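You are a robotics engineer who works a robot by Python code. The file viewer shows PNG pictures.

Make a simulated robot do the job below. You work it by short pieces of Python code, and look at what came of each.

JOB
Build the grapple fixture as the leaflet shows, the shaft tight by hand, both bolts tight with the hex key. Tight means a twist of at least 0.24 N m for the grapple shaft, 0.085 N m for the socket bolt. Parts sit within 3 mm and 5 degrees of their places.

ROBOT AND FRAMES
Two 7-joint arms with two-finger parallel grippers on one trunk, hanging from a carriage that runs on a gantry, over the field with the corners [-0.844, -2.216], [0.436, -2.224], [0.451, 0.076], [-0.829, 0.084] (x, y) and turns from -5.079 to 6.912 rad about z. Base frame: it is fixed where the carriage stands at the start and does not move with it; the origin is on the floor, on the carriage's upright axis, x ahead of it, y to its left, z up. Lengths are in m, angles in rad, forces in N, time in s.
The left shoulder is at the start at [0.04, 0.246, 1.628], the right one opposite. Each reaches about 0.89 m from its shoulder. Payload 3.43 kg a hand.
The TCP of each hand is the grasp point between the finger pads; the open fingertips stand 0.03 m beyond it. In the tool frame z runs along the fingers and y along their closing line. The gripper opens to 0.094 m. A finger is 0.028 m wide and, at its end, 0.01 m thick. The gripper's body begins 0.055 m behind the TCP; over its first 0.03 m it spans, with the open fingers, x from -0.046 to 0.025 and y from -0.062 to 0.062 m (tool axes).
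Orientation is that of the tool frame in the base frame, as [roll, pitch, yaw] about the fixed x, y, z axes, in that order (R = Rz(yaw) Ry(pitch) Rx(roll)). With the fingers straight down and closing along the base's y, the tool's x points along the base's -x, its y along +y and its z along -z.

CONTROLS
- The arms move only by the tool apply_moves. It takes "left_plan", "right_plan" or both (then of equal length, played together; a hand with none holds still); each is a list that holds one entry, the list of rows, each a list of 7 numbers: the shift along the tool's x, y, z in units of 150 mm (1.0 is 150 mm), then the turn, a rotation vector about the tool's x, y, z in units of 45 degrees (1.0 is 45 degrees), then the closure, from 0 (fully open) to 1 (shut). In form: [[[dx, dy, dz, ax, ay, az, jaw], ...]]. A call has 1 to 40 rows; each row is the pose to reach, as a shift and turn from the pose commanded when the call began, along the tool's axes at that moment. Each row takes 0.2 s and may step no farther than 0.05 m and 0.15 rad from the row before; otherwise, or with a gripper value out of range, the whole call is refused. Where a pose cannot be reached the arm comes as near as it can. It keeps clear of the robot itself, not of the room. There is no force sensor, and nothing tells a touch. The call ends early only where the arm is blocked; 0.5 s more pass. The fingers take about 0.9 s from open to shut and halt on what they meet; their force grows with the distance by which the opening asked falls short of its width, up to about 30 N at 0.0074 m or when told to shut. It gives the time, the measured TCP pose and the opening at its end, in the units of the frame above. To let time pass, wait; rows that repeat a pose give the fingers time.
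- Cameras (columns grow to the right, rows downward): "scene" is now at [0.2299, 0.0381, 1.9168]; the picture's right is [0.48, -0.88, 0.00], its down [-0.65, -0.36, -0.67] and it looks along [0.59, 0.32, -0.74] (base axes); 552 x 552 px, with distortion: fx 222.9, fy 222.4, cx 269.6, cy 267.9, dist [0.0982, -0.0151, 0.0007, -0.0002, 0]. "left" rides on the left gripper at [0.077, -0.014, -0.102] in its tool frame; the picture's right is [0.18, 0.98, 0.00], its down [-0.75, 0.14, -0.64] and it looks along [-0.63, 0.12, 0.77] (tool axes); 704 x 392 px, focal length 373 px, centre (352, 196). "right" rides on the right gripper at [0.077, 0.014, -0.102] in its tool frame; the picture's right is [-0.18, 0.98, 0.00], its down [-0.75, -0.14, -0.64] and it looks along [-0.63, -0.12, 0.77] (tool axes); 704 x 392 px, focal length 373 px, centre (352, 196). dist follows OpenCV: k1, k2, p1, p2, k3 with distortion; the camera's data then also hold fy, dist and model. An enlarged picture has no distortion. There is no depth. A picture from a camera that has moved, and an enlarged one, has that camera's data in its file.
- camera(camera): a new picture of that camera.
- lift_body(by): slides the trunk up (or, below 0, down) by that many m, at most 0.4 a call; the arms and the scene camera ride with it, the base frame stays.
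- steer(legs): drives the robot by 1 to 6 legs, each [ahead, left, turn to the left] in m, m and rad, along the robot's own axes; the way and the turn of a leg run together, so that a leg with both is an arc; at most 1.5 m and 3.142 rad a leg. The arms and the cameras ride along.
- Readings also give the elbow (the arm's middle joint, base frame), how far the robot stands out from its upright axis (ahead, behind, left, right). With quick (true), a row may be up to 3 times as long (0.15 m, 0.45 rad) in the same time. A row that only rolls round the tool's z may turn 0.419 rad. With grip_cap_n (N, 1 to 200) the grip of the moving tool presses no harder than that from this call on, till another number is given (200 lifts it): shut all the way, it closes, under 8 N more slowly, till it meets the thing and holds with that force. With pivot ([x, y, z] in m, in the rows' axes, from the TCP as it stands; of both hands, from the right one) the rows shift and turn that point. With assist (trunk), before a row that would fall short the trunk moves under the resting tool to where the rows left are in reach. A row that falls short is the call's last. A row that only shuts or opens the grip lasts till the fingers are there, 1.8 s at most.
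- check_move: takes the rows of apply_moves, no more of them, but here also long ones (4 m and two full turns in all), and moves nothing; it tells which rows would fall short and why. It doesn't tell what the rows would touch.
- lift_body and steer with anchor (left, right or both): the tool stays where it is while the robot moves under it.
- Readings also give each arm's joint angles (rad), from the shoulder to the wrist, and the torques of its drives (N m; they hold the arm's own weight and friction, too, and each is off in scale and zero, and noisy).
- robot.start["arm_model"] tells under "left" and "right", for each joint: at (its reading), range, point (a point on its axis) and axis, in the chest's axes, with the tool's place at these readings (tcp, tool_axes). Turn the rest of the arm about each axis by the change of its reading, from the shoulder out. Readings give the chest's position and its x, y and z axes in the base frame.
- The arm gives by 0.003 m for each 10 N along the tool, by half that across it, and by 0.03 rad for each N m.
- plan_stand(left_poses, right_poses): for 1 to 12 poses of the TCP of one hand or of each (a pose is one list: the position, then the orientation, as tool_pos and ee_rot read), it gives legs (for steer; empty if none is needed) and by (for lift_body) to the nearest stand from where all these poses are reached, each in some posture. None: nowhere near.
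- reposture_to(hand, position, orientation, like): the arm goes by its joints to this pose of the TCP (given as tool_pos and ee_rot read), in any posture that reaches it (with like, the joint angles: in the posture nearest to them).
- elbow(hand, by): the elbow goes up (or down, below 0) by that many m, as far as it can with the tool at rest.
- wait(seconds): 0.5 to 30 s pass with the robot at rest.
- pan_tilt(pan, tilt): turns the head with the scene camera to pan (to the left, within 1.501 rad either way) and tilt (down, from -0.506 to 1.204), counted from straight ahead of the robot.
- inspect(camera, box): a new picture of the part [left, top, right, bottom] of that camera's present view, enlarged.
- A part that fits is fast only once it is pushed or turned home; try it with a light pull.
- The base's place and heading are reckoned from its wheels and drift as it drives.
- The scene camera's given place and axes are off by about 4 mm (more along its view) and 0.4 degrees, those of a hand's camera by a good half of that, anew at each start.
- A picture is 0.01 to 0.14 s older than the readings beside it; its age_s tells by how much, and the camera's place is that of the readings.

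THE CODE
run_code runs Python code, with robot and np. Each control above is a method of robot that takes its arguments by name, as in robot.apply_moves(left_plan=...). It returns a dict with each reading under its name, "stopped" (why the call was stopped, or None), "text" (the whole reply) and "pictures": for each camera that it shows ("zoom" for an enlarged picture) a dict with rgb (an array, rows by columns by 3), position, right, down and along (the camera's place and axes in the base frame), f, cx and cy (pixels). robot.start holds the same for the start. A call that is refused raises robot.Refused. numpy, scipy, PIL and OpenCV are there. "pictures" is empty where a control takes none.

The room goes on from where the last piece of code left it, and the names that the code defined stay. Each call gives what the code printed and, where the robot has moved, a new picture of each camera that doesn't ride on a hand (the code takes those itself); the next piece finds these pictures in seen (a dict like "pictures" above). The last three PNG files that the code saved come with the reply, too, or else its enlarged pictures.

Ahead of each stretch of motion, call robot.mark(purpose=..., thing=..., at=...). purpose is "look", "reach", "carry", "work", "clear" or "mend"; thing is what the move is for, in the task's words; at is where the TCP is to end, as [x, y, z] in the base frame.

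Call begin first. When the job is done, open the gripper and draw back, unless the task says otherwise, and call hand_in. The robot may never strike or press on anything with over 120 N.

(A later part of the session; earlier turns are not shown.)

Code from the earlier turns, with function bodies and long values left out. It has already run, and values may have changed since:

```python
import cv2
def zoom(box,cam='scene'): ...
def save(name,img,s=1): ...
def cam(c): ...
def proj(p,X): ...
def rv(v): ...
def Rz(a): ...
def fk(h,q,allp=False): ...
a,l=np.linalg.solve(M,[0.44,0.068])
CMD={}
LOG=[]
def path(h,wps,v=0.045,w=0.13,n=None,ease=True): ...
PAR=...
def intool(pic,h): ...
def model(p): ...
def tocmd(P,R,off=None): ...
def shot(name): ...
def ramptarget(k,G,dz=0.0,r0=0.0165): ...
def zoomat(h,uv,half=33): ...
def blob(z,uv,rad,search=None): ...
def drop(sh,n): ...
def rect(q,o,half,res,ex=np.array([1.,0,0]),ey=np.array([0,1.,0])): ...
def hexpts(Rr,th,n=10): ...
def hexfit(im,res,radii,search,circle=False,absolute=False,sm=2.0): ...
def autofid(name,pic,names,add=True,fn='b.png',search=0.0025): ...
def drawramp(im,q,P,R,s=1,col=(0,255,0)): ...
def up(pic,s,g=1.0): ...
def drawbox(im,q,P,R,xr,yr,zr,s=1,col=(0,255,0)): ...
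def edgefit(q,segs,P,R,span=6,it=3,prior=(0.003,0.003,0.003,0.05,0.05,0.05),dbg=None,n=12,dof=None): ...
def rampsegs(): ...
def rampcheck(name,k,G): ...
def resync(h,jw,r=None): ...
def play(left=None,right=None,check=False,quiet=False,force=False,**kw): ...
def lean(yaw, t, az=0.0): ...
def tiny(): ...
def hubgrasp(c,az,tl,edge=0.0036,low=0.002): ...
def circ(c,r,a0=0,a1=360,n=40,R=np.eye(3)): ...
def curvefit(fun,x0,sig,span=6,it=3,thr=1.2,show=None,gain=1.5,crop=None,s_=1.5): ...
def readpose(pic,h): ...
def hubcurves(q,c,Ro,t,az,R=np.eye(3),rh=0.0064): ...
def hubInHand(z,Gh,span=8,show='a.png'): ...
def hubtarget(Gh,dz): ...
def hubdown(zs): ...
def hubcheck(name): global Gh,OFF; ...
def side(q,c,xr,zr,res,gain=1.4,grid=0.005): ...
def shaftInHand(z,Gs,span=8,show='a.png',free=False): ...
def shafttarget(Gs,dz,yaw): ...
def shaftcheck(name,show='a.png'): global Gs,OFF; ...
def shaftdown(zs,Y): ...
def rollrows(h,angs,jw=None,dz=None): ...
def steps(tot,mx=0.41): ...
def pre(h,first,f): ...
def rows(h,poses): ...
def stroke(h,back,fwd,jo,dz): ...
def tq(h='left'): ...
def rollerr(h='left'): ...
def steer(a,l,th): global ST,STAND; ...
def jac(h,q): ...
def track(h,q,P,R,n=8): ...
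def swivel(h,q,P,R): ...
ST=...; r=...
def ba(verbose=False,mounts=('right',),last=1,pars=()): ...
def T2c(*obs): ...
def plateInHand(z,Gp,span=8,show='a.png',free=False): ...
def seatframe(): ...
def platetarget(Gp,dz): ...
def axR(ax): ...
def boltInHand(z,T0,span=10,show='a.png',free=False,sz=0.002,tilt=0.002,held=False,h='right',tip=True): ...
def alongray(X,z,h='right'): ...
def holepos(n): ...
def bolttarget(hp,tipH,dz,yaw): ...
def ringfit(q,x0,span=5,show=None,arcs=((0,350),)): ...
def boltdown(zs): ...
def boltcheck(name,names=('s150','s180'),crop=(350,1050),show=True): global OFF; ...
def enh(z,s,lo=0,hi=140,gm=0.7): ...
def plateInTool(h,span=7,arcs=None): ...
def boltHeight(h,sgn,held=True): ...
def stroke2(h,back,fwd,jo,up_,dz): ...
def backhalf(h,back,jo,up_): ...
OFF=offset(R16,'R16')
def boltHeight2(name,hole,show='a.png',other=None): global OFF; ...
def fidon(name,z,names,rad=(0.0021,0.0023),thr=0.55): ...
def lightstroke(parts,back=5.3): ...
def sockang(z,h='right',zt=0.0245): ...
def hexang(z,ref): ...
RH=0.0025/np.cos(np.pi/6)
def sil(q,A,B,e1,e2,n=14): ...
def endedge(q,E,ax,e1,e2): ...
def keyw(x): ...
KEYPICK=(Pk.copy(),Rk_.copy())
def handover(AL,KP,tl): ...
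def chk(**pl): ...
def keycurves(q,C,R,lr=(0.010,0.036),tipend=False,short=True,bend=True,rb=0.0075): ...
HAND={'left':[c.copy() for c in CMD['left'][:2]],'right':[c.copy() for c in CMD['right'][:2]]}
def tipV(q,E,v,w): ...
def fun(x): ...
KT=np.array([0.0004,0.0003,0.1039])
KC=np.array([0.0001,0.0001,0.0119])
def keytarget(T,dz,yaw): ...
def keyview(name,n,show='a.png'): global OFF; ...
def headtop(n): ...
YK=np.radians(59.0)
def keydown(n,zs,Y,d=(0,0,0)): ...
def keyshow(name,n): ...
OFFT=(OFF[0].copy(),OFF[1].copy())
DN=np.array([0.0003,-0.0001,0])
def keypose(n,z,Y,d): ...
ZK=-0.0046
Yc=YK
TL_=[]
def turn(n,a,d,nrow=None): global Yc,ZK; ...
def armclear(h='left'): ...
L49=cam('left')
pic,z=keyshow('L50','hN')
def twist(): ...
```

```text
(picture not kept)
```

```python
import inspect as _i
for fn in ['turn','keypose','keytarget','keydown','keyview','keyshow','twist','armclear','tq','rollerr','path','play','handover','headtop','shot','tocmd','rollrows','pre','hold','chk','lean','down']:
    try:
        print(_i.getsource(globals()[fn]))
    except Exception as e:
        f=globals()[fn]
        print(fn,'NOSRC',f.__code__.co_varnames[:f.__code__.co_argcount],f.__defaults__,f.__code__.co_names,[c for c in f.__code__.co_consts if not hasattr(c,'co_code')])
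print({k:v for k,v in ST.items() if k not in('pictures','text')})
print(CMD)
print(YK,Yc,ZK,OFFT,KT,KC)
```

```text
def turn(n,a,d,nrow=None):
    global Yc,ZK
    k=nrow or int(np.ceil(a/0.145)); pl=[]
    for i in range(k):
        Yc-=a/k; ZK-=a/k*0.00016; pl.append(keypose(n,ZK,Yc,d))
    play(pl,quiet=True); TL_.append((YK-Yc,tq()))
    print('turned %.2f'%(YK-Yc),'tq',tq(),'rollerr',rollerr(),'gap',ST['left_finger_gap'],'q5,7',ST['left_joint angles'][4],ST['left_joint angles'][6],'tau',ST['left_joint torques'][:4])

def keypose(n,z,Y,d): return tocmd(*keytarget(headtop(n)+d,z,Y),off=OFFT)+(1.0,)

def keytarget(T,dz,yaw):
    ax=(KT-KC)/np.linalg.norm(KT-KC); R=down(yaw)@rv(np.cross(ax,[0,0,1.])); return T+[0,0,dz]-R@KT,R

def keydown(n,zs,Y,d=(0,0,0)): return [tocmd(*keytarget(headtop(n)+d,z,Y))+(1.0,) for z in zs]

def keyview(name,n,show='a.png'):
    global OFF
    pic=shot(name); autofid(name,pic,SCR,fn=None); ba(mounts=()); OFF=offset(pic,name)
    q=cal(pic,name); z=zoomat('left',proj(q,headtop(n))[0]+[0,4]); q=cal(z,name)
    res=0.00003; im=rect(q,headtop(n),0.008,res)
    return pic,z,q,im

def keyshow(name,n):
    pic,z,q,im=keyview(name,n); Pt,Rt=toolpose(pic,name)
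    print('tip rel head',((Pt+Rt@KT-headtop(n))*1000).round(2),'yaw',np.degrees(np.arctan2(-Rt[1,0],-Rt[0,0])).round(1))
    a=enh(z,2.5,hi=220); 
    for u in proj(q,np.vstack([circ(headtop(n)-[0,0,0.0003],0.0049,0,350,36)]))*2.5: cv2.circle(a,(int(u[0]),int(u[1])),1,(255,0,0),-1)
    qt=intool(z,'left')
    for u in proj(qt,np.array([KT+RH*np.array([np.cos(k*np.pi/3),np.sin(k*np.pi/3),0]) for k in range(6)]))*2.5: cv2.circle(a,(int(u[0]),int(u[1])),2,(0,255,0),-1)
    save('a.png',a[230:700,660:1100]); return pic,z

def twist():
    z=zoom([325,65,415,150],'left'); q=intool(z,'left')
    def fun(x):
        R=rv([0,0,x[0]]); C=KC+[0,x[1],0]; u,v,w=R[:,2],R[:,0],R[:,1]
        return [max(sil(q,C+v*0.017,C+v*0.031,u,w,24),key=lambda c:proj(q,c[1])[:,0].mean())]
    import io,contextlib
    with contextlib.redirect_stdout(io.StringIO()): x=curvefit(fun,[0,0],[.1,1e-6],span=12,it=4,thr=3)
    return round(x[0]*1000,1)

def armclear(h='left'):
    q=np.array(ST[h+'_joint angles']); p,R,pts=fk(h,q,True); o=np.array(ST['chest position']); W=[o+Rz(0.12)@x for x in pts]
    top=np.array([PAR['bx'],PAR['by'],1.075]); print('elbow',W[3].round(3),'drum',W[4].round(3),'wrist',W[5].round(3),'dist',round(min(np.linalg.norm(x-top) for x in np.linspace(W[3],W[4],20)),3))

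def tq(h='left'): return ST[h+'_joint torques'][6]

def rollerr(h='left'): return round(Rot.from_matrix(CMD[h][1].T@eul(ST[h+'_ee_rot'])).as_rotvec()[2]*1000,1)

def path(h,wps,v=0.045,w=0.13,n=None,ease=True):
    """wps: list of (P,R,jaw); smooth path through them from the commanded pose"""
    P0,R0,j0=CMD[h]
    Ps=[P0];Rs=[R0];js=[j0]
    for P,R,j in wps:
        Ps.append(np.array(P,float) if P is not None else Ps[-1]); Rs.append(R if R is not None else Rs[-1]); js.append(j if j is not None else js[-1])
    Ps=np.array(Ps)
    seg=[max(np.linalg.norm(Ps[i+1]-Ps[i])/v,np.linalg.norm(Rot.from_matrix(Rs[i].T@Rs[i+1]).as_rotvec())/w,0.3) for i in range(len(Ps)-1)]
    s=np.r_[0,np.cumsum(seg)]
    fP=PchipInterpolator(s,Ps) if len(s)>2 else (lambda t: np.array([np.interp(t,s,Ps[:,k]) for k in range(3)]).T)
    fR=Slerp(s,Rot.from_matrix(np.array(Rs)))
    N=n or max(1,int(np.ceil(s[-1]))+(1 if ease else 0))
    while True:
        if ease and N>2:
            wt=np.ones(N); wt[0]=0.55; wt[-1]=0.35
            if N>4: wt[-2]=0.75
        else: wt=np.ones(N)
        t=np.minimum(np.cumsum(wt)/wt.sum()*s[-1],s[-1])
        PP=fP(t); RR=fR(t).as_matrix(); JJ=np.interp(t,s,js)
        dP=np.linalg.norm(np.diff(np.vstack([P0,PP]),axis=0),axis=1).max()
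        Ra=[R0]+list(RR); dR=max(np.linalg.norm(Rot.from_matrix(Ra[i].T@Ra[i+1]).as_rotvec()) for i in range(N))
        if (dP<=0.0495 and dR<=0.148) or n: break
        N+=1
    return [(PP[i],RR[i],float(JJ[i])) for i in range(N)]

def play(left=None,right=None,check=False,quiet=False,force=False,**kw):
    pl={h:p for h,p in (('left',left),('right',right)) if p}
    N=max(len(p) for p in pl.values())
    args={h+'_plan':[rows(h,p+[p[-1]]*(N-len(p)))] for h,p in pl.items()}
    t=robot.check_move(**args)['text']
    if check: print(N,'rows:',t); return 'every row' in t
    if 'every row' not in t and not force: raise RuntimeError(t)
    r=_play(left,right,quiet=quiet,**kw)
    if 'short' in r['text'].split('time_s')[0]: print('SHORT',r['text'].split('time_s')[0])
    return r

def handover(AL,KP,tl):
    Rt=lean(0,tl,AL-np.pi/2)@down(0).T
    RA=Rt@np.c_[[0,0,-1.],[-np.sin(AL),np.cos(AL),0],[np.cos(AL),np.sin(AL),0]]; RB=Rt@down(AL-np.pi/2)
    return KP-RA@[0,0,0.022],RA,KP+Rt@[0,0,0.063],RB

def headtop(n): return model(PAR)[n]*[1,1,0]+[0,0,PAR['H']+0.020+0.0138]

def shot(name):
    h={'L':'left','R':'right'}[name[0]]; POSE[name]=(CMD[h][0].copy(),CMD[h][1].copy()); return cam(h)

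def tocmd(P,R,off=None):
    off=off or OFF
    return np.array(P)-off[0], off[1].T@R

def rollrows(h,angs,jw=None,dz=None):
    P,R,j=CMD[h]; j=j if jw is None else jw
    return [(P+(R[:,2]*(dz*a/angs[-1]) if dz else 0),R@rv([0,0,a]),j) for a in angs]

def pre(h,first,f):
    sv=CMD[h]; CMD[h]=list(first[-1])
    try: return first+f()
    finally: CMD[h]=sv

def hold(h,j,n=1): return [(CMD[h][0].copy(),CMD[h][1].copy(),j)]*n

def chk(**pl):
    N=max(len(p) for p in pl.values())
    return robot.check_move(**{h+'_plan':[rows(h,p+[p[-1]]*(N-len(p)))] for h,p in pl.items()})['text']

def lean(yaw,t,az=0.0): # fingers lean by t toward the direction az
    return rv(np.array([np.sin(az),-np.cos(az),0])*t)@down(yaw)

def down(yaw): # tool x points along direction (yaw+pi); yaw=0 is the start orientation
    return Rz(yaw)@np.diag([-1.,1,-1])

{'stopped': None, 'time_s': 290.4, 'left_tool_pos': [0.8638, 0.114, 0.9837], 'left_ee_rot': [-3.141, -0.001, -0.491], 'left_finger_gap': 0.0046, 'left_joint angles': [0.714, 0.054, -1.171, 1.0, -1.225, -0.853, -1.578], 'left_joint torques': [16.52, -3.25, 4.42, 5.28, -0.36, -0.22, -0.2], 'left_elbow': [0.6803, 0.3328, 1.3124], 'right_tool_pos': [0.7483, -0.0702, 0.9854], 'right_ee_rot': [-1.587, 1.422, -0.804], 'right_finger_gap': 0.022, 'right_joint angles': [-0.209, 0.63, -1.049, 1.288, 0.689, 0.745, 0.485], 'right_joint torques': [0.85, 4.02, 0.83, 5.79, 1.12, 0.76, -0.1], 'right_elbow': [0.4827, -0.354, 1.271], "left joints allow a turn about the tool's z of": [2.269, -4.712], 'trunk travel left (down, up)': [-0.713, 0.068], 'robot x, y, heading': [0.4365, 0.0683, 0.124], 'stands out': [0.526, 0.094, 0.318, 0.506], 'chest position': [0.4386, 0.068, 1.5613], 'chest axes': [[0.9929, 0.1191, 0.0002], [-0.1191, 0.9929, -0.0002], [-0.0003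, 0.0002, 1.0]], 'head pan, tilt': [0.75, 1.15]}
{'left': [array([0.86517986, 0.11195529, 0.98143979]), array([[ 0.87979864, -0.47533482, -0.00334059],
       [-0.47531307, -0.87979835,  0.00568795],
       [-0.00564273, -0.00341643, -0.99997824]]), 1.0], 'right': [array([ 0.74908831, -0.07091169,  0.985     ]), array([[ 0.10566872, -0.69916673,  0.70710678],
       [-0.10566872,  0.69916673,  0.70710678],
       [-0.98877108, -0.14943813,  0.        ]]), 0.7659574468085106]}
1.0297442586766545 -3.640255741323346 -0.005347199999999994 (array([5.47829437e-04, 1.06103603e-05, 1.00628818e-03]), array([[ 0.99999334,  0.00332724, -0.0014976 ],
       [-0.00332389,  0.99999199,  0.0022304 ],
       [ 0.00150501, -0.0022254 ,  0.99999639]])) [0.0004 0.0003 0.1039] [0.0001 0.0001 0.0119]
at 290 s; pictures: none, as the robot has not moved
```

```python
print(TL_)
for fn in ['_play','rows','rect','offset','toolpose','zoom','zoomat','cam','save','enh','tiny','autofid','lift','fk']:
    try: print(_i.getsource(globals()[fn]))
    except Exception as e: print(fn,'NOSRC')
print(HAND, KEYPICK)
p=cam('scene'); save('s.png',up(p['rgb'],2) if 'up' in globals() else p['rgb'])
l=cam('left'); save('l.png',l['rgb'])
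r=cam('right'); save('r.png',r['rgb'])
```

```text
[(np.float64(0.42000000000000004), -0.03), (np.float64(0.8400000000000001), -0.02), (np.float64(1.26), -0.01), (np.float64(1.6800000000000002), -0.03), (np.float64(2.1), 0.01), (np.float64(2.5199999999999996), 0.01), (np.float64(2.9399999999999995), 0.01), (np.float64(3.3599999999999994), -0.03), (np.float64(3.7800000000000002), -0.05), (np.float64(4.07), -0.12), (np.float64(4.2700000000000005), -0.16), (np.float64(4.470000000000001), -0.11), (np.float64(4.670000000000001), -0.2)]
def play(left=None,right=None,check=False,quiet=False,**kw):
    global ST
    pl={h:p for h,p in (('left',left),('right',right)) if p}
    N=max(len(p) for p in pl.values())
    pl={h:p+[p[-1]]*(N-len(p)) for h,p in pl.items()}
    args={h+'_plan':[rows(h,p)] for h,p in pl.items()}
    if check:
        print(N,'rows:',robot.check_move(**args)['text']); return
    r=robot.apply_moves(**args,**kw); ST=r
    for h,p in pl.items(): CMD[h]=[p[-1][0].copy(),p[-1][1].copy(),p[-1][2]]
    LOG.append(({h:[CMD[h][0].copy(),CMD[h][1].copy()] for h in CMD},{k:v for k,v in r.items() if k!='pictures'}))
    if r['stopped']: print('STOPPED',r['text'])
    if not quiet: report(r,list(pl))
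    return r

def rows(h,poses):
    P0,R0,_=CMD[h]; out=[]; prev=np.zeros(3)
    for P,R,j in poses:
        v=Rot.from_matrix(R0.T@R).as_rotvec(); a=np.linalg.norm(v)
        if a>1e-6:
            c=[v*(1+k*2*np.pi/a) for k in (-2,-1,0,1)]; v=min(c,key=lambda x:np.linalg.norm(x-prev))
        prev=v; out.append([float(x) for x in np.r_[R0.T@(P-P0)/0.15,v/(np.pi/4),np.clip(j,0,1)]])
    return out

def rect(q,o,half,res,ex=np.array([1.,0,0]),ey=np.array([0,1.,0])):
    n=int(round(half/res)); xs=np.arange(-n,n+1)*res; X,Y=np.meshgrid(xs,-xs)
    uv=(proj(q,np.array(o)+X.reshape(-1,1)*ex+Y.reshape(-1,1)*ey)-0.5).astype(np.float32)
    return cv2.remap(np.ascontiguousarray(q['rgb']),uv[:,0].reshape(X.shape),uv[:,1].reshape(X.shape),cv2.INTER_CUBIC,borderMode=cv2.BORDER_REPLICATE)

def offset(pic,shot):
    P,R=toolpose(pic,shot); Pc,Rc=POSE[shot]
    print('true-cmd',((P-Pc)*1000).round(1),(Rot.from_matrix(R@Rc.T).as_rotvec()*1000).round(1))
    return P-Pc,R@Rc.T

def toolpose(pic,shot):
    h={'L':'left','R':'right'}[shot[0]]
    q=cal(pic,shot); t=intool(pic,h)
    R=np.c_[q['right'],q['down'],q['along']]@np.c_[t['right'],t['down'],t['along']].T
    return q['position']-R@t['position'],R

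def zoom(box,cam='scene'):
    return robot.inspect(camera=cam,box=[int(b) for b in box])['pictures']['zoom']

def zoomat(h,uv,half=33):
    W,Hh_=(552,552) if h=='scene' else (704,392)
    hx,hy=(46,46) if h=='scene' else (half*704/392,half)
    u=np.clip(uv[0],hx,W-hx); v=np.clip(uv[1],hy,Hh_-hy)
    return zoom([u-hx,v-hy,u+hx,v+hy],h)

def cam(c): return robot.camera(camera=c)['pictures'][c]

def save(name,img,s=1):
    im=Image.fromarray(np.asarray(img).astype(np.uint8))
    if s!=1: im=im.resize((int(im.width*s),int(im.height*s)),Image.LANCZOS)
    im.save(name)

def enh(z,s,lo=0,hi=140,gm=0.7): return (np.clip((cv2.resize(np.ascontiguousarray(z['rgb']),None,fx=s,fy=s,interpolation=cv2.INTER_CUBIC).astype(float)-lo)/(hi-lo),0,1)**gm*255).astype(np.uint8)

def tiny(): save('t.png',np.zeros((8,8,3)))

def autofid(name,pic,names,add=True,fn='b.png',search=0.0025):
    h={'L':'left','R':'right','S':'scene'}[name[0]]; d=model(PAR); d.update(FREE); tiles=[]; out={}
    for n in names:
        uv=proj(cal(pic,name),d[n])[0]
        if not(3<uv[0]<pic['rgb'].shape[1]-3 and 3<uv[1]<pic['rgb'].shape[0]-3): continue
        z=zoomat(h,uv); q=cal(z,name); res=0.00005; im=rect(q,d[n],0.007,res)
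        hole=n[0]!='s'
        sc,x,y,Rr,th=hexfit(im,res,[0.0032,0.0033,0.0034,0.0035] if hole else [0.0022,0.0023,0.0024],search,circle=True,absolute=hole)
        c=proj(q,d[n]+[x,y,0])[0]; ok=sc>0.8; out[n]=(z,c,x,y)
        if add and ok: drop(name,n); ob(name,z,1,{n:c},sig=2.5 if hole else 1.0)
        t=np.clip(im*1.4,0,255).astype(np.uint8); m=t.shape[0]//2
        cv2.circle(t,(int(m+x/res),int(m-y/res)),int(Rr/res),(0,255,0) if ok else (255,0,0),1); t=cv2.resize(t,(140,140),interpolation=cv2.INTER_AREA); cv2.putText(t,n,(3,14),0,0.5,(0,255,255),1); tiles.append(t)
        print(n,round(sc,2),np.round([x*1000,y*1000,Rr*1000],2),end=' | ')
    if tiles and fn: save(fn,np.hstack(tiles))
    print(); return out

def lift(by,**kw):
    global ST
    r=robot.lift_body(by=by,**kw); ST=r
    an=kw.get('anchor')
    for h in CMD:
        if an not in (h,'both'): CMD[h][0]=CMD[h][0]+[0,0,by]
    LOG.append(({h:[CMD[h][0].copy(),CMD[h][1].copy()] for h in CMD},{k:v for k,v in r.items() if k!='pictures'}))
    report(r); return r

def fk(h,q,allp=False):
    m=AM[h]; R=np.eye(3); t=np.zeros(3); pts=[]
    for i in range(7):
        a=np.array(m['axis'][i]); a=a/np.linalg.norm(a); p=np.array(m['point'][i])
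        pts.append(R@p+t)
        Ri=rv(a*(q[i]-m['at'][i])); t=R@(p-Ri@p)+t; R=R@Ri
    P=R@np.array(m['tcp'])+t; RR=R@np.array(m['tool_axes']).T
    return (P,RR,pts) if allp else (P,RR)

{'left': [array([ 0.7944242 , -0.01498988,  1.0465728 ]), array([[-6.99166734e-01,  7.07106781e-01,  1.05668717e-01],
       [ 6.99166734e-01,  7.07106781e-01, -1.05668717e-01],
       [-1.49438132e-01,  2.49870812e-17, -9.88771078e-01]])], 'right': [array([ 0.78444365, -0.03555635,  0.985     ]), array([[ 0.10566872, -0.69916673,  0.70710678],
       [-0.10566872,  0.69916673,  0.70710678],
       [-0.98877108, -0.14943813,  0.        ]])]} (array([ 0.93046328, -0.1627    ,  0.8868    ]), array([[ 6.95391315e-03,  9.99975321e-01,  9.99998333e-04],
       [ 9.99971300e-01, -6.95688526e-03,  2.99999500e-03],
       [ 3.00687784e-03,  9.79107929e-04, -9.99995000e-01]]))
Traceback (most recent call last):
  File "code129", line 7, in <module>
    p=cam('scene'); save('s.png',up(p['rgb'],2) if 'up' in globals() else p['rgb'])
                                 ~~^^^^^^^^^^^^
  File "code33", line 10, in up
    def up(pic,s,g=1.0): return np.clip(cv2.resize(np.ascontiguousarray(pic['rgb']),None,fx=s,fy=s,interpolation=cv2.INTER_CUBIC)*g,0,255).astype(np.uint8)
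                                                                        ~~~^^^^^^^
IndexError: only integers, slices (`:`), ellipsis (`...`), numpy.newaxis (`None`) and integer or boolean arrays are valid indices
at 290 s; pictures: none, as the robot has not moved
```

```python
p=cam('scene'); save('s.png',up(p,2))
l=cam('left'); save('l.png',up(l,1.5))
r=cam('right'); save('r.png',up(r,1.5))
print([k for k in p if k!='rgb'])
rr=robot.camera(camera='left'); print(rr.get('left_joint torques'))
```

```text
['position', 'right', 'down', 'along', 'f', 'cx', 'cy', 'fy', 'dist', 'model', 'age_s']
None
at 290 s; pictures: s.png, l.png, r.png
```

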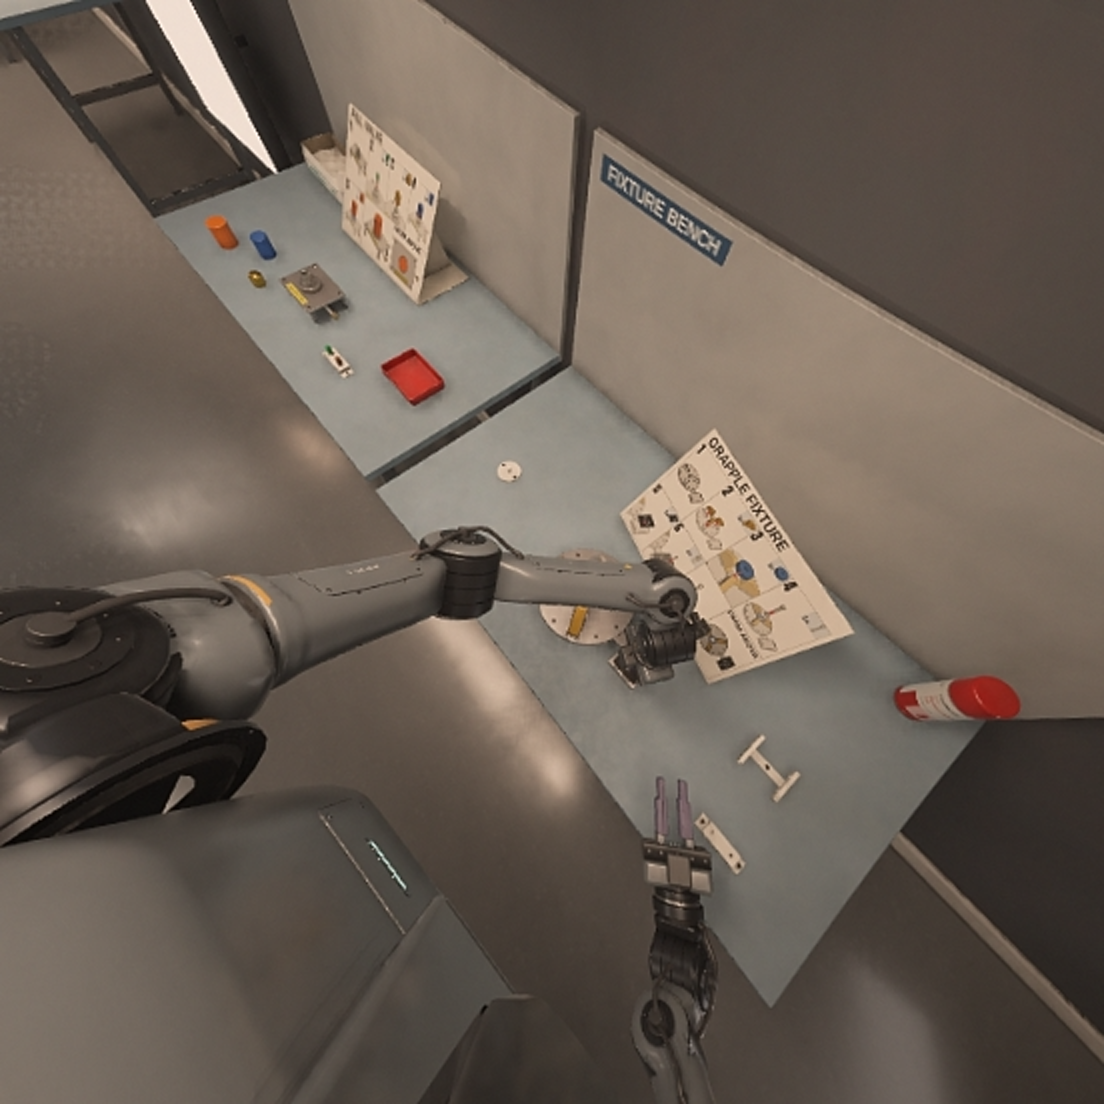

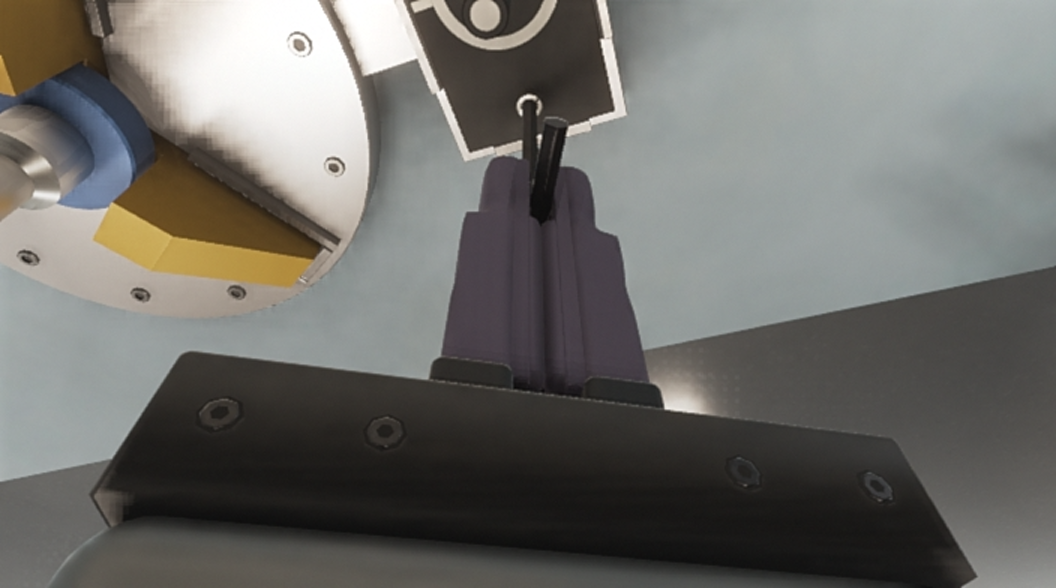

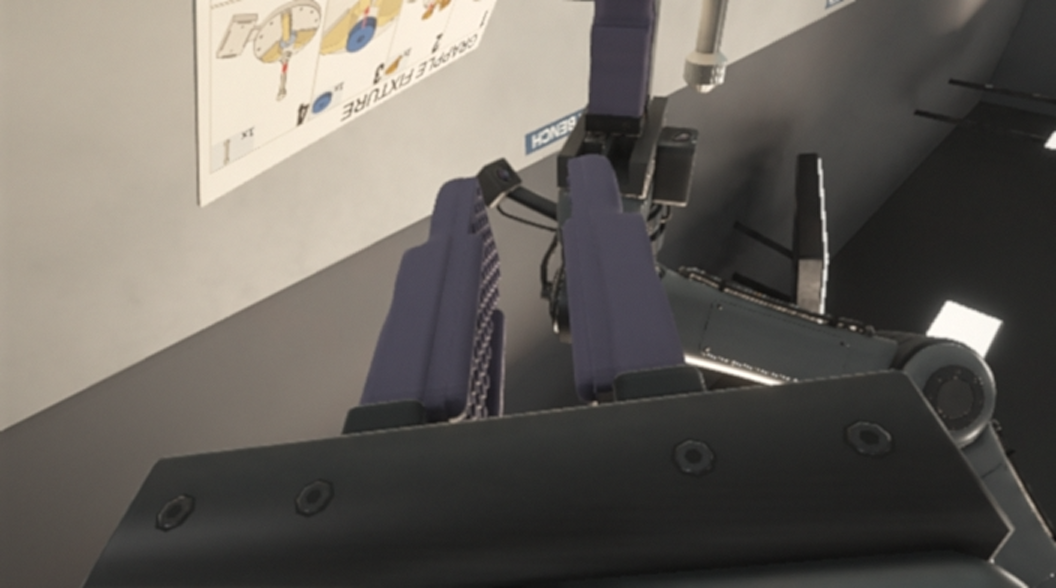

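```python
d=np.array([0.0003,-0.0001,0])
print('before',rollerr(),twist(), 'cmd check',(keypose('hN',ZK,Yc,d)[0]-CMD['left'][0])*1000)
Yu=Yc+0.045
pl=[keypose('hN',ZK,Yu,d),keypose('hN',ZK+0.002,Yu,d),keypose('hN',0.002,Yu,d),keypose('hN',0.012,Yu,d)]
# look ahead: is the way to the far bolt in reach?
def over(Y0,Y1):
    A=headtop('hN')+d; B=headtop('hF')+d
    w=[]
    for f,z,g in [(0.05,0.048,0.22),(0.5,0.058,0.5),(0.95,0.048,0.78),(1,0.012,1)]:
        w.append(tocmd(*keytarget(A+(B-A)*f,z,Y0+(Y1-Y0)*g),off=OFFT)+(1.0,))
    return w
full=pre('left',pl,lambda:path('left',over(Yu,-0.3),w=0.145))
print(len(full),chk(left=full))
robot.mark(purpose='clear',thing='hex key out of the near socket bolt',at=[float(x) for x in pl[-1][0]])
play(pl); print('tq',tq(),'twist',twist())
l=cam('left'); z=zoom([290,20,420,150],'left'); save('a.png',enh(z,1.5,hi=220))
```

```text
before -4.3 -19.3 cmd check [0. 0. 0.]
28 every row is in reach
left cmd [0.8652 0.112  0.9988] read-cmd mm [-0.7  2.3 -0.1] mrad [-7. -3.  2.] gap 0.0046 
   q [0.7, 0.058, -1.105, 1.044, -1.297, -0.902, -1.503] tau [18.81, -4.78, 5.5, 6.1, -0.12, 0.01, 0.01] elbow [0.674, 0.335, 1.3121]
t 291.6 stopped None chest [0.4384, 0.0682, 1.5612]
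tq 0.01 twist -8.5
at 292 s; pictures: scene, a.png
```

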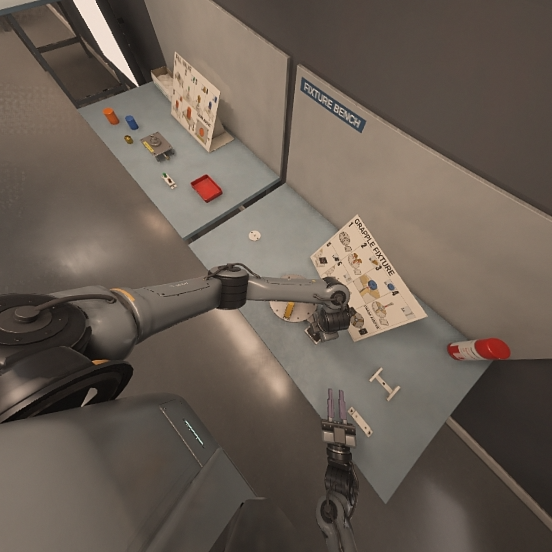

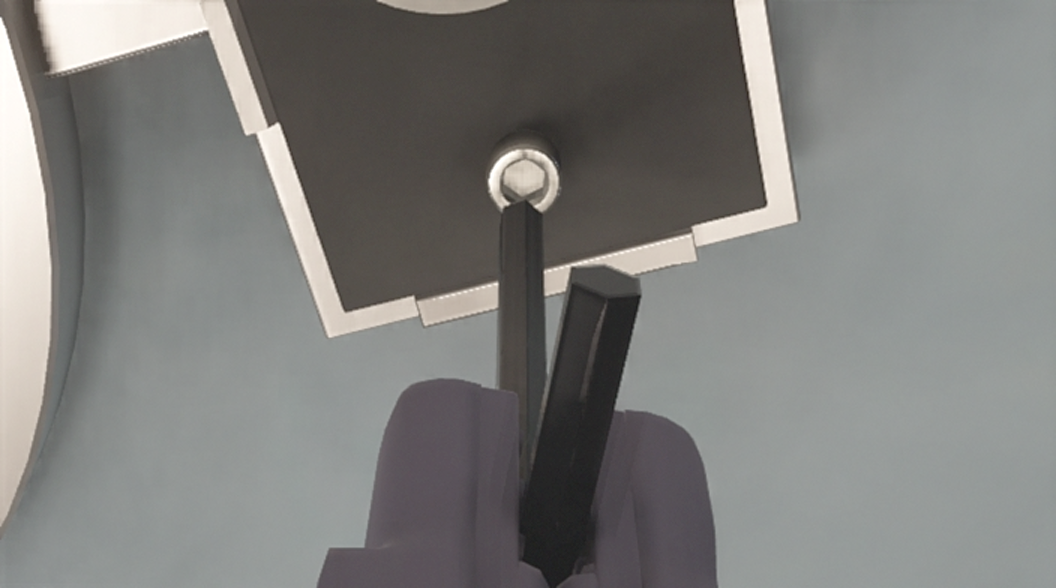

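```python
z=zoom([325,40,385,100],'left'); qt=intool(z,'left'); a=enh(z,2,hi=200)
for u in proj(qt,np.array([KT+RH*np.array([np.cos(k*np.pi/3),np.sin(k*np.pi/3),0]) for k in range(6)]))*2: cv2.circle(a,(int(u[0]),int(u[1])),2,(0,255,0),-1)
save('a.png',a); print(a.shape,RH, model(PAR)['hF'])
```

```text
(784, 1408, 3) 0.0028867513459481286 [0.94941188 0.11143145 0.86981878]
at 292 s; pictures: a.png
```

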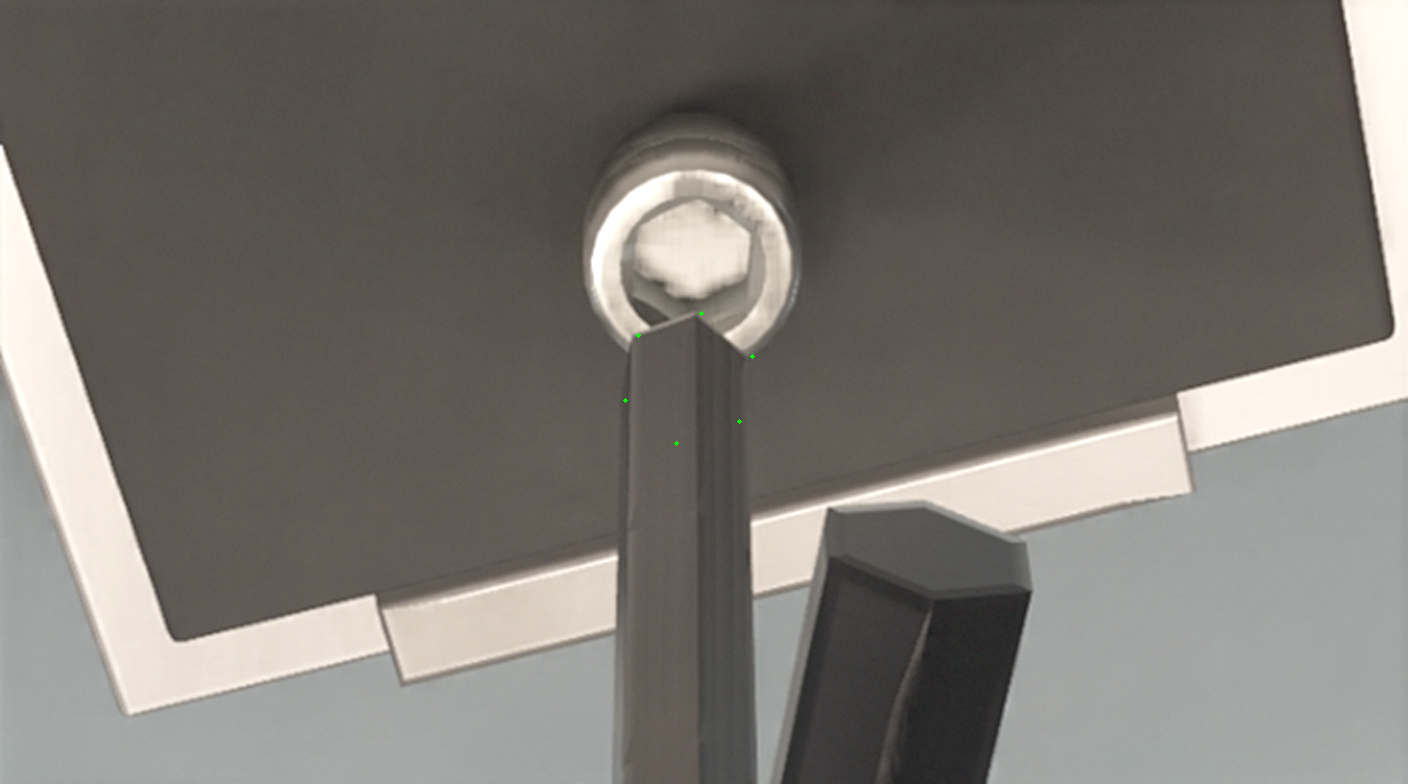

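```python
KT=np.array([0.0004,0.00015,0.1039])
pl=path('left',over(Yu,-0.3),w=0.145)
tips=np.array([P+OFFT[0]+R@KT for P,R,j in pl]); dpost=np.linalg.norm(tips[:,:2]-[0.9075,0.111],axis=1)
print(len(pl),[(round(a,3),round(b,3)) for a,b in zip(dpost,tips[:,2]) if a<0.025])
robot.mark(purpose='carry',thing='hex key to the far socket bolt',at=[float(x) for x in pl[-1][0]])
play(pl); armclear()
pic,z,q,im=keyview('L51','hF')
save('l.png',up(pic,1.5)); save('a.png',enh(z,1.5,hi=230)); save('b.png',im)
```

```text
24 [(np.float64(0.02), np.float64(0.94)), (np.float64(0.012), np.float64(0.941)), (np.float64(0.005), np.float64(0.942)), (np.float64(0.002), np.float64(0.942)), (np.float64(0.008), np.float64(0.941)), (np.float64(0.016), np.float64(0.94)), (np.float64(0.023), np.float64(0.939))]
left cmd [0.9492 0.1112 0.9988] read-cmd mm [-1.2  0.1  2.5] mrad [-5.  5.  0.] gap 0.0046 
   q [0.775, -0.131, -0.827, 0.597, -1.016, -1.007, 1.241] tau [20.76, -5.12, 3.22, 7.1, -0.18, -0.09, -0.02] elbow [0.7018, 0.2795, 1.3381]
t 296.9 stopped None chest [0.4385, 0.0681, 1.5612]
elbow [0.703 0.28  1.338] drum [0.947 0.179 1.232] wrist [0.949 0.113 1.191] dist 0.191
s210 0.98 [-0.6   0.75  2.3 ] | s270 0.95 [-0.6   0.85  2.3 ] | s300 0.96 [-0.6  0.9  2.3] | 
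true-cmd [ 0.8 -0.   0.5] [-2.8  1.3 -0. ]
at 297 s; pictures: scene, l.png, a.png, b.png
```

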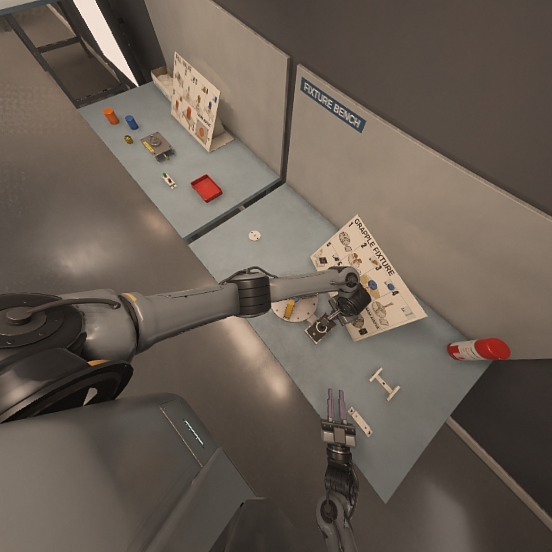

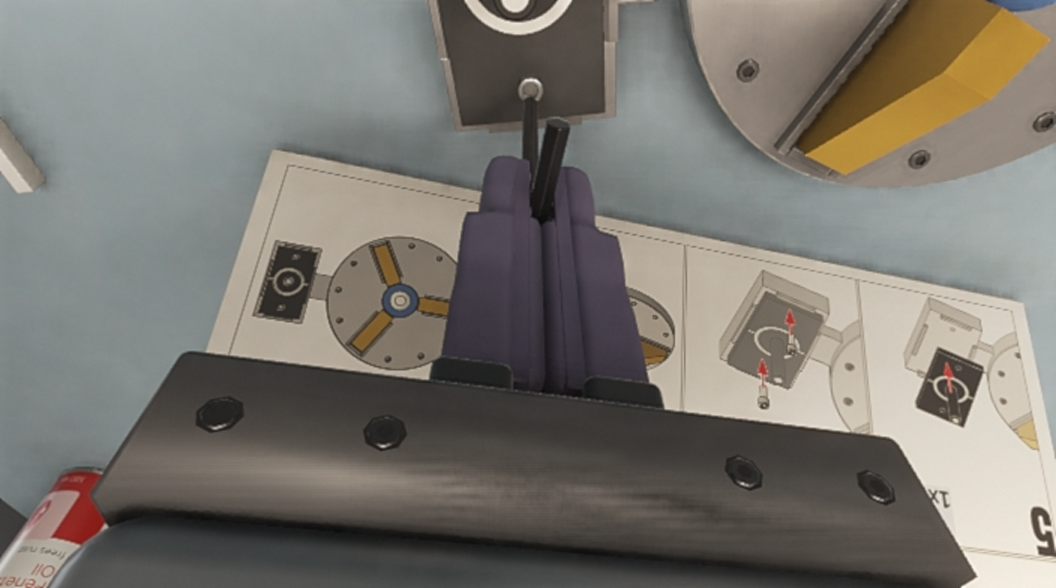

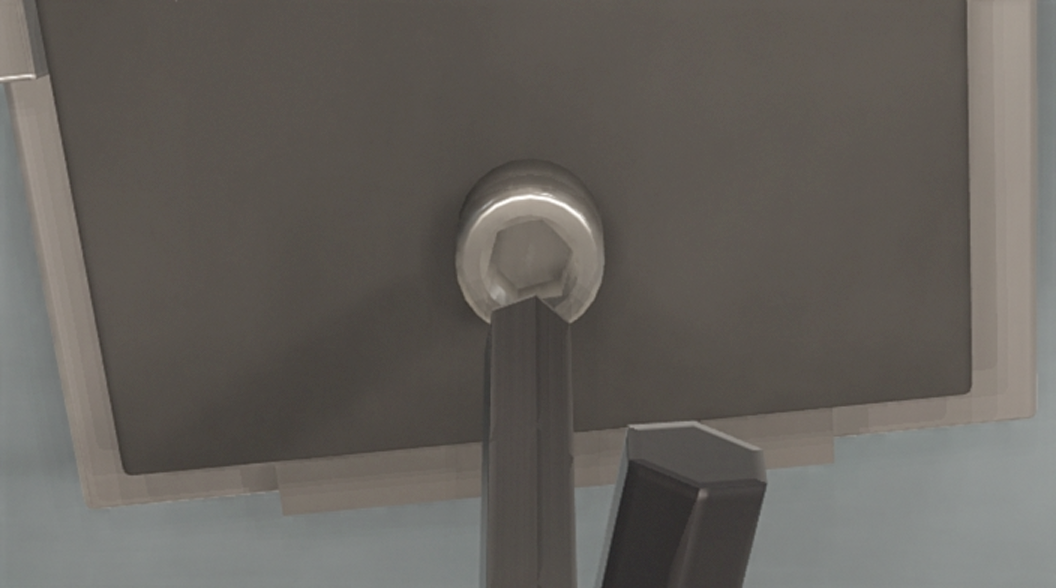

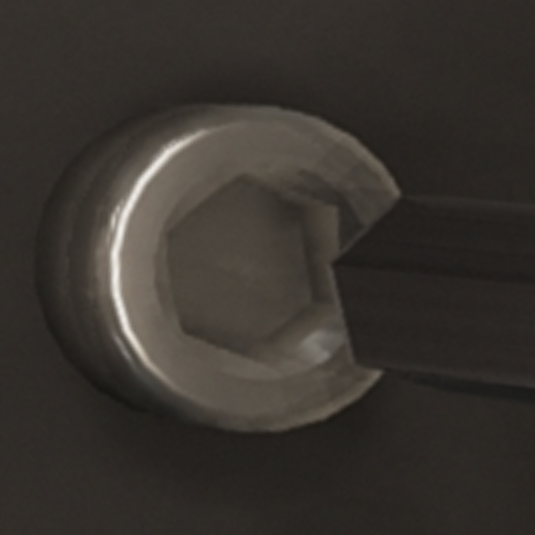

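```python
V=np.array([[337,207],[246,172],[167,235],[183,333]],float); V[:,1]*=-1
from scipy.optimize import least_squares
r_=least_squares(lambda x:(np.c_[x[0]+x[2]*np.cos(x[3]+np.arange(4)*np.pi/3),x[1]+x[2]*np.sin(x[3]+np.arange(4)*np.pi/3)]-V).ravel(),[261,-268,98,0.69])
print(r_.x,np.degrees(r_.x[3]),r_.fun.round(1))
YK=r_.x[3]-np.pi/3; d=np.array([(r_.x[0]-267)*0.00003,(r_.x[1]+267)*0.00003,0]); print(np.degrees(YK),d*1000)
OFFT=OFF
pl=[keypose('hF',zz,YK,d) for zz in (0.005,0.0015)]
robot.mark(purpose='carry',thing='hex key into the far socket bolt',at=[float(x) for x in keypose('hF',-0.0046,YK,d)[0]])
play(pl)
pic,z=keyshow('L52','hF')
```

```text
[ 260.40753863 -270.20398702   99.5108343     0.68188741] 39.06927078191437 [ 0.7 -0.5 -1.3  0.1  0.5  0.3  0.1  0.1]
-20.930729218085624 [-0.19777384 -0.09611961  0.        ]
left cmd [0.9485 0.1112 0.9888] read-cmd mm [-1.8  1.7  2. ] mrad [-0. -6. -0.] gap 0.0046 
   q [0.771, -0.129, -0.869, 0.586, -0.984, -0.972, 1.169] tau [20.13, -5.46, 3.42, 7.21, -0.08, -0.01, 0.03] elbow [0.6994, 0.2791, 1.3371]
t 297.5 stopped None chest [0.4385, 0.0681, 1.5612]
s210 0.98 [-0.8   0.85  2.3 ] | s270 0.96 [-1.2  0.6  2.3] | 
true-cmd [-0.1 -0.1  1.2] [-0.5 -4.2 -0.7]
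tip rel head [-0.51  0.08  2.21] yaw -21.0
at 298 s; pictures: scene, a.png
```

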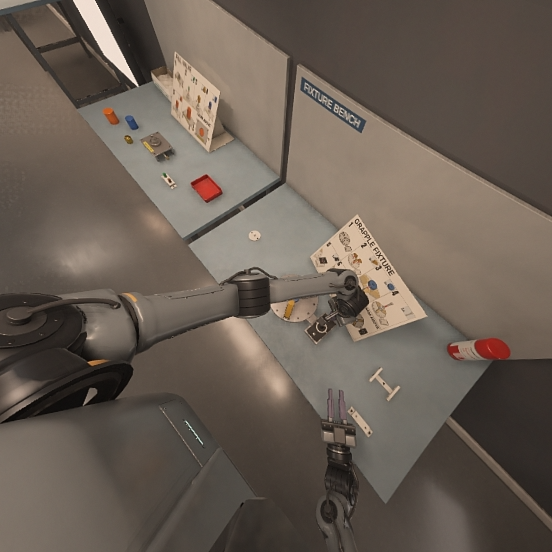

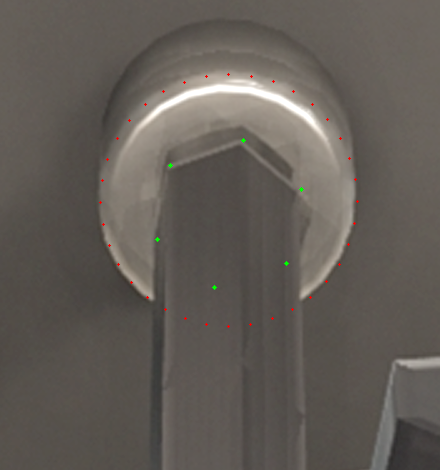

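```python
d=d+np.array([0.0003,-0.00015,0]); print(ST['left_joint torques'])
ZK=-0.0048; Yc=YK
play([keypose('hF',zz,YK,d) for zz in (0.0005,-0.002,ZK)])
pic,z=keyshow('L53','hF'); print(twist())
```

```text
[20.13, -5.46, 3.42, 7.21, -0.08, -0.01, 0.03]
left cmd [0.9488 0.1111 0.9825] read-cmd mm [-1.5  2.4  1.5] mrad [-0. -6. -0.] gap 0.0046 
   q [0.778, -0.143, -0.876, 0.545, -0.948, -0.953, 1.136] tau [20.4, -5.71, 3.11, 7.13, -0.08, -0.16, 0.04] elbow [0.7015, 0.2781, 1.3372]
t 298.5 stopped None chest [0.4384, 0.0681, 1.5612]
s210 0.98 [-0.6  0.7  2.3] | s270 0.96 [-0.9  0.5  2.3] | 
true-cmd [ 0.6 -0.3  1. ] [ 0.6 -2.4 -0.7]
tip rel head [ 0.3  -0.15 -4.24] yaw -21.0
-5.6
at 298 s; pictures: scene, a.png
```

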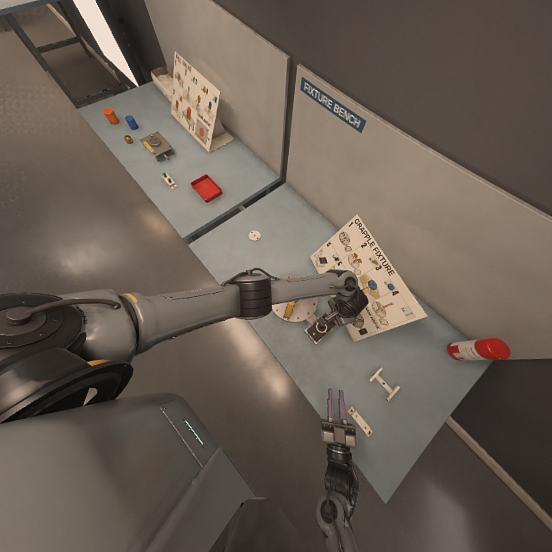

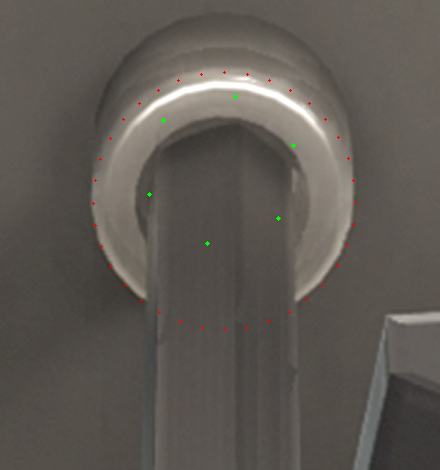

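```python
d=d+np.array([-0.0003,0.0001,0]); TLN=list(TL_); TL_.clear()
robot.mark(purpose='work',thing='far socket bolt, tightened with the hex key',at=[float(x) for x in CMD['left'][0]])
TW=[]
for k in range(3):
    turn('hF',0.42,d); t_=twist(); TW.append(t_); print('  twist',t_)
    if tq()<-0.09 or t_<-12: break
armclear(); l=cam('left'); z=zoom([310,30,400,100],'left'); save('a.png',enh(z,1.2,hi=220))
```

```text
turned 0.42 tq 0.0 rollerr 0.3 gap 0.0046 q5,7 -0.995 0.805 tau [20.89, -5.12, 3.35, 6.57]
  twist -5.6
turned 0.84 tq -0.04 rollerr 4.3 gap 0.0046 q5,7 -1.025 0.469 tau [20.89, -5.57, 3.61, 5.34]
  twist -5.9
turned 1.26 tq -0.07 rollerr 2.3 gap 0.0046 q5,7 -1.045 0.113 tau [20.86, -6.55, 3.43, 5.02]
  twist -7.5
elbow [0.722 0.263 1.366] drum [0.954 0.16  1.237] wrist [0.946 0.113 1.175] dist 0.207
at 301 s; pictures: scene, a.png
```

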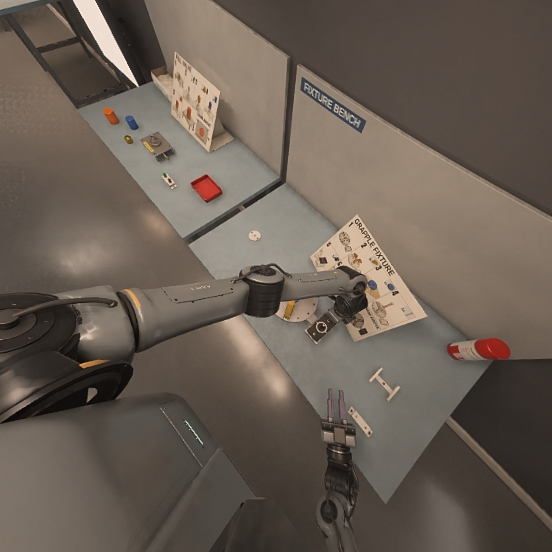

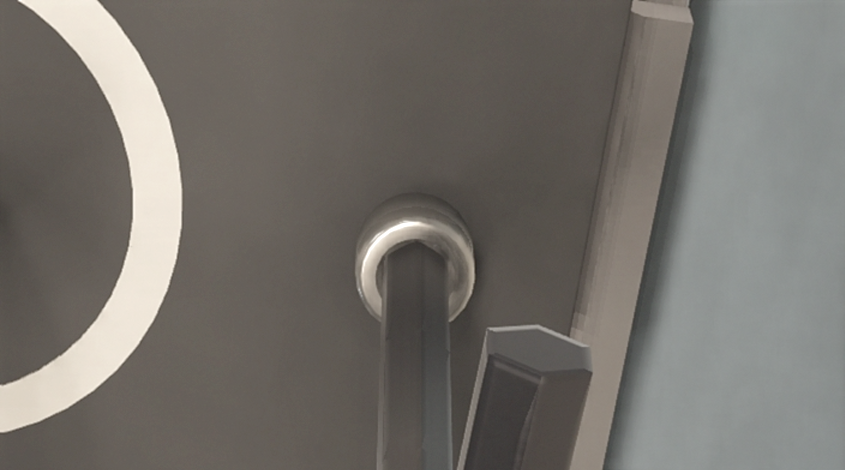

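```python
for k in range(3):
    turn('hF',0.28,d); t_=twist(); TW.append(t_); print('  twist',t_)
    if t_<-15 or tq()<-0.2: break
armclear(); z=zoom([310,30,400,100],'left'); save('a.png',enh(z,1.2,hi=220))
```

```text
turned 1.54 tq -0.08 rollerr -4.7 gap 0.0046 q5,7 -1.056 -0.117 tau [19.81, -6.89, 3.79, 5.13]
  twist -15.2
elbow [0.725 0.259 1.371] drum [0.955 0.157 1.239] wrist [0.946 0.114 1.174] dist 0.211
at 302 s; pictures: scene, a.png
```

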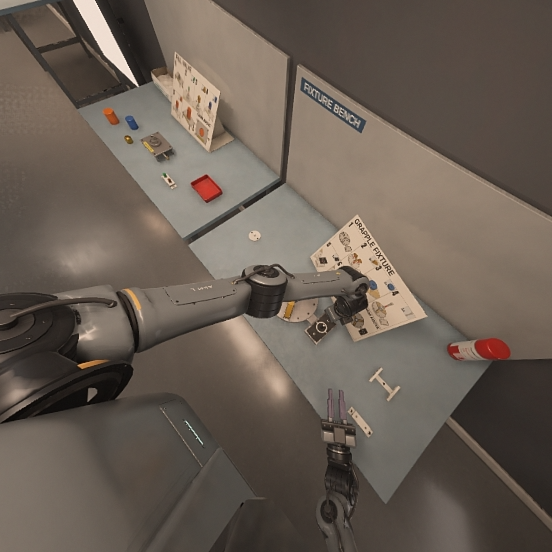

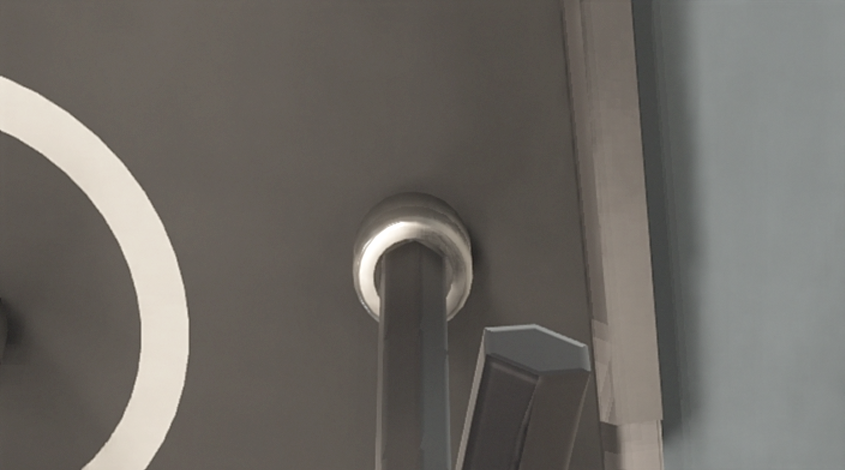

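```python
for k in range(2):
    turn('hF',0.2,d); t_=twist(); TW.append(t_); print('  twist',t_)
    if tq()<-0.24: break
armclear(); z=zoom([310,30,400,100],'left'); save('a.png',enh(z,1.2,hi=220))
```

```text
turned 1.74 tq -0.19 rollerr 0.3 gap 0.0046 q5,7 -1.059 -0.286 tau [19.64, -6.77, 3.51, 4.61]
  twist -17.0
turned 1.94 tq -0.09 rollerr -0.7 gap 0.0046 q5,7 -1.065 -0.466 tau [20.09, -6.48, 3.64, 4.67]
  twist -16.1
elbow [0.727 0.25  1.378] drum [0.957 0.149 1.243] wrist [0.947 0.113 1.174] dist 0.219
at 304 s; pictures: scene, a.png
```

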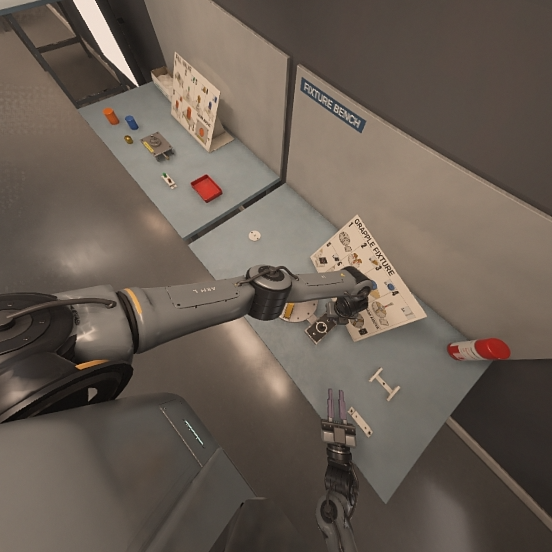

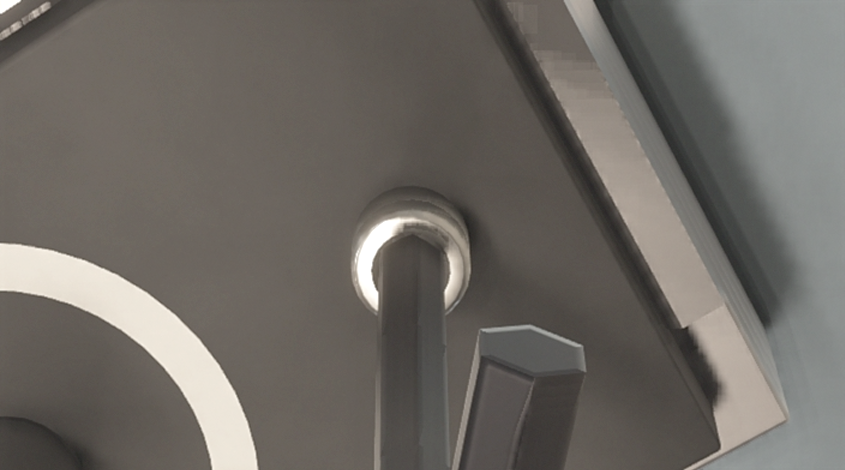

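```python
def avgtq(n=8):
    global ST
    v=[]
    for k in range(n):
        ST=robot.wait(seconds=0.5); v.append(tq())
    print(v,'mean %.3f'%np.mean(v)); return np.mean(v)
avgtq(6); print([twist() for k in range(3)], rollerr())
zz=[ (l[1]['left_joint torques'][6]) for l in LOG[-40:]]; print(zz); tiny()
```

```text
[-0.1, -0.06, -0.06, -0.07, -0.13, -0.07] mean -0.082
[np.float64(-14.2), np.float64(-14.2), np.float64(-14.1)] 0.3
[0.0, 0.0, -0.01, 0.0, 0.03, -0.02, 0.0, -0.01, -0.03, 0.02, 0.0, 0.04, -0.02, -0.05, -0.05, 0.06, -0.05, -0.03, -0.02, -0.01, -0.03, 0.01, 0.01, 0.01, -0.03, -0.05, -0.12, -0.16, -0.11, -0.2, 0.01, -0.02, 0.03, 0.04, 0.0, -0.04, -0.07, -0.08, -0.19, -0.09]
at 307 s; pictures: scene, t.png
```

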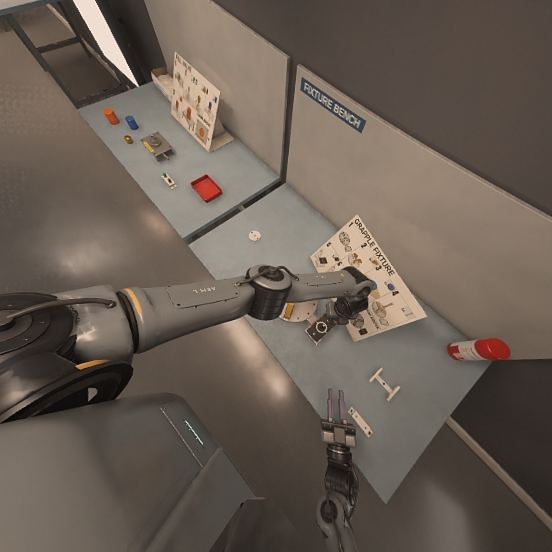

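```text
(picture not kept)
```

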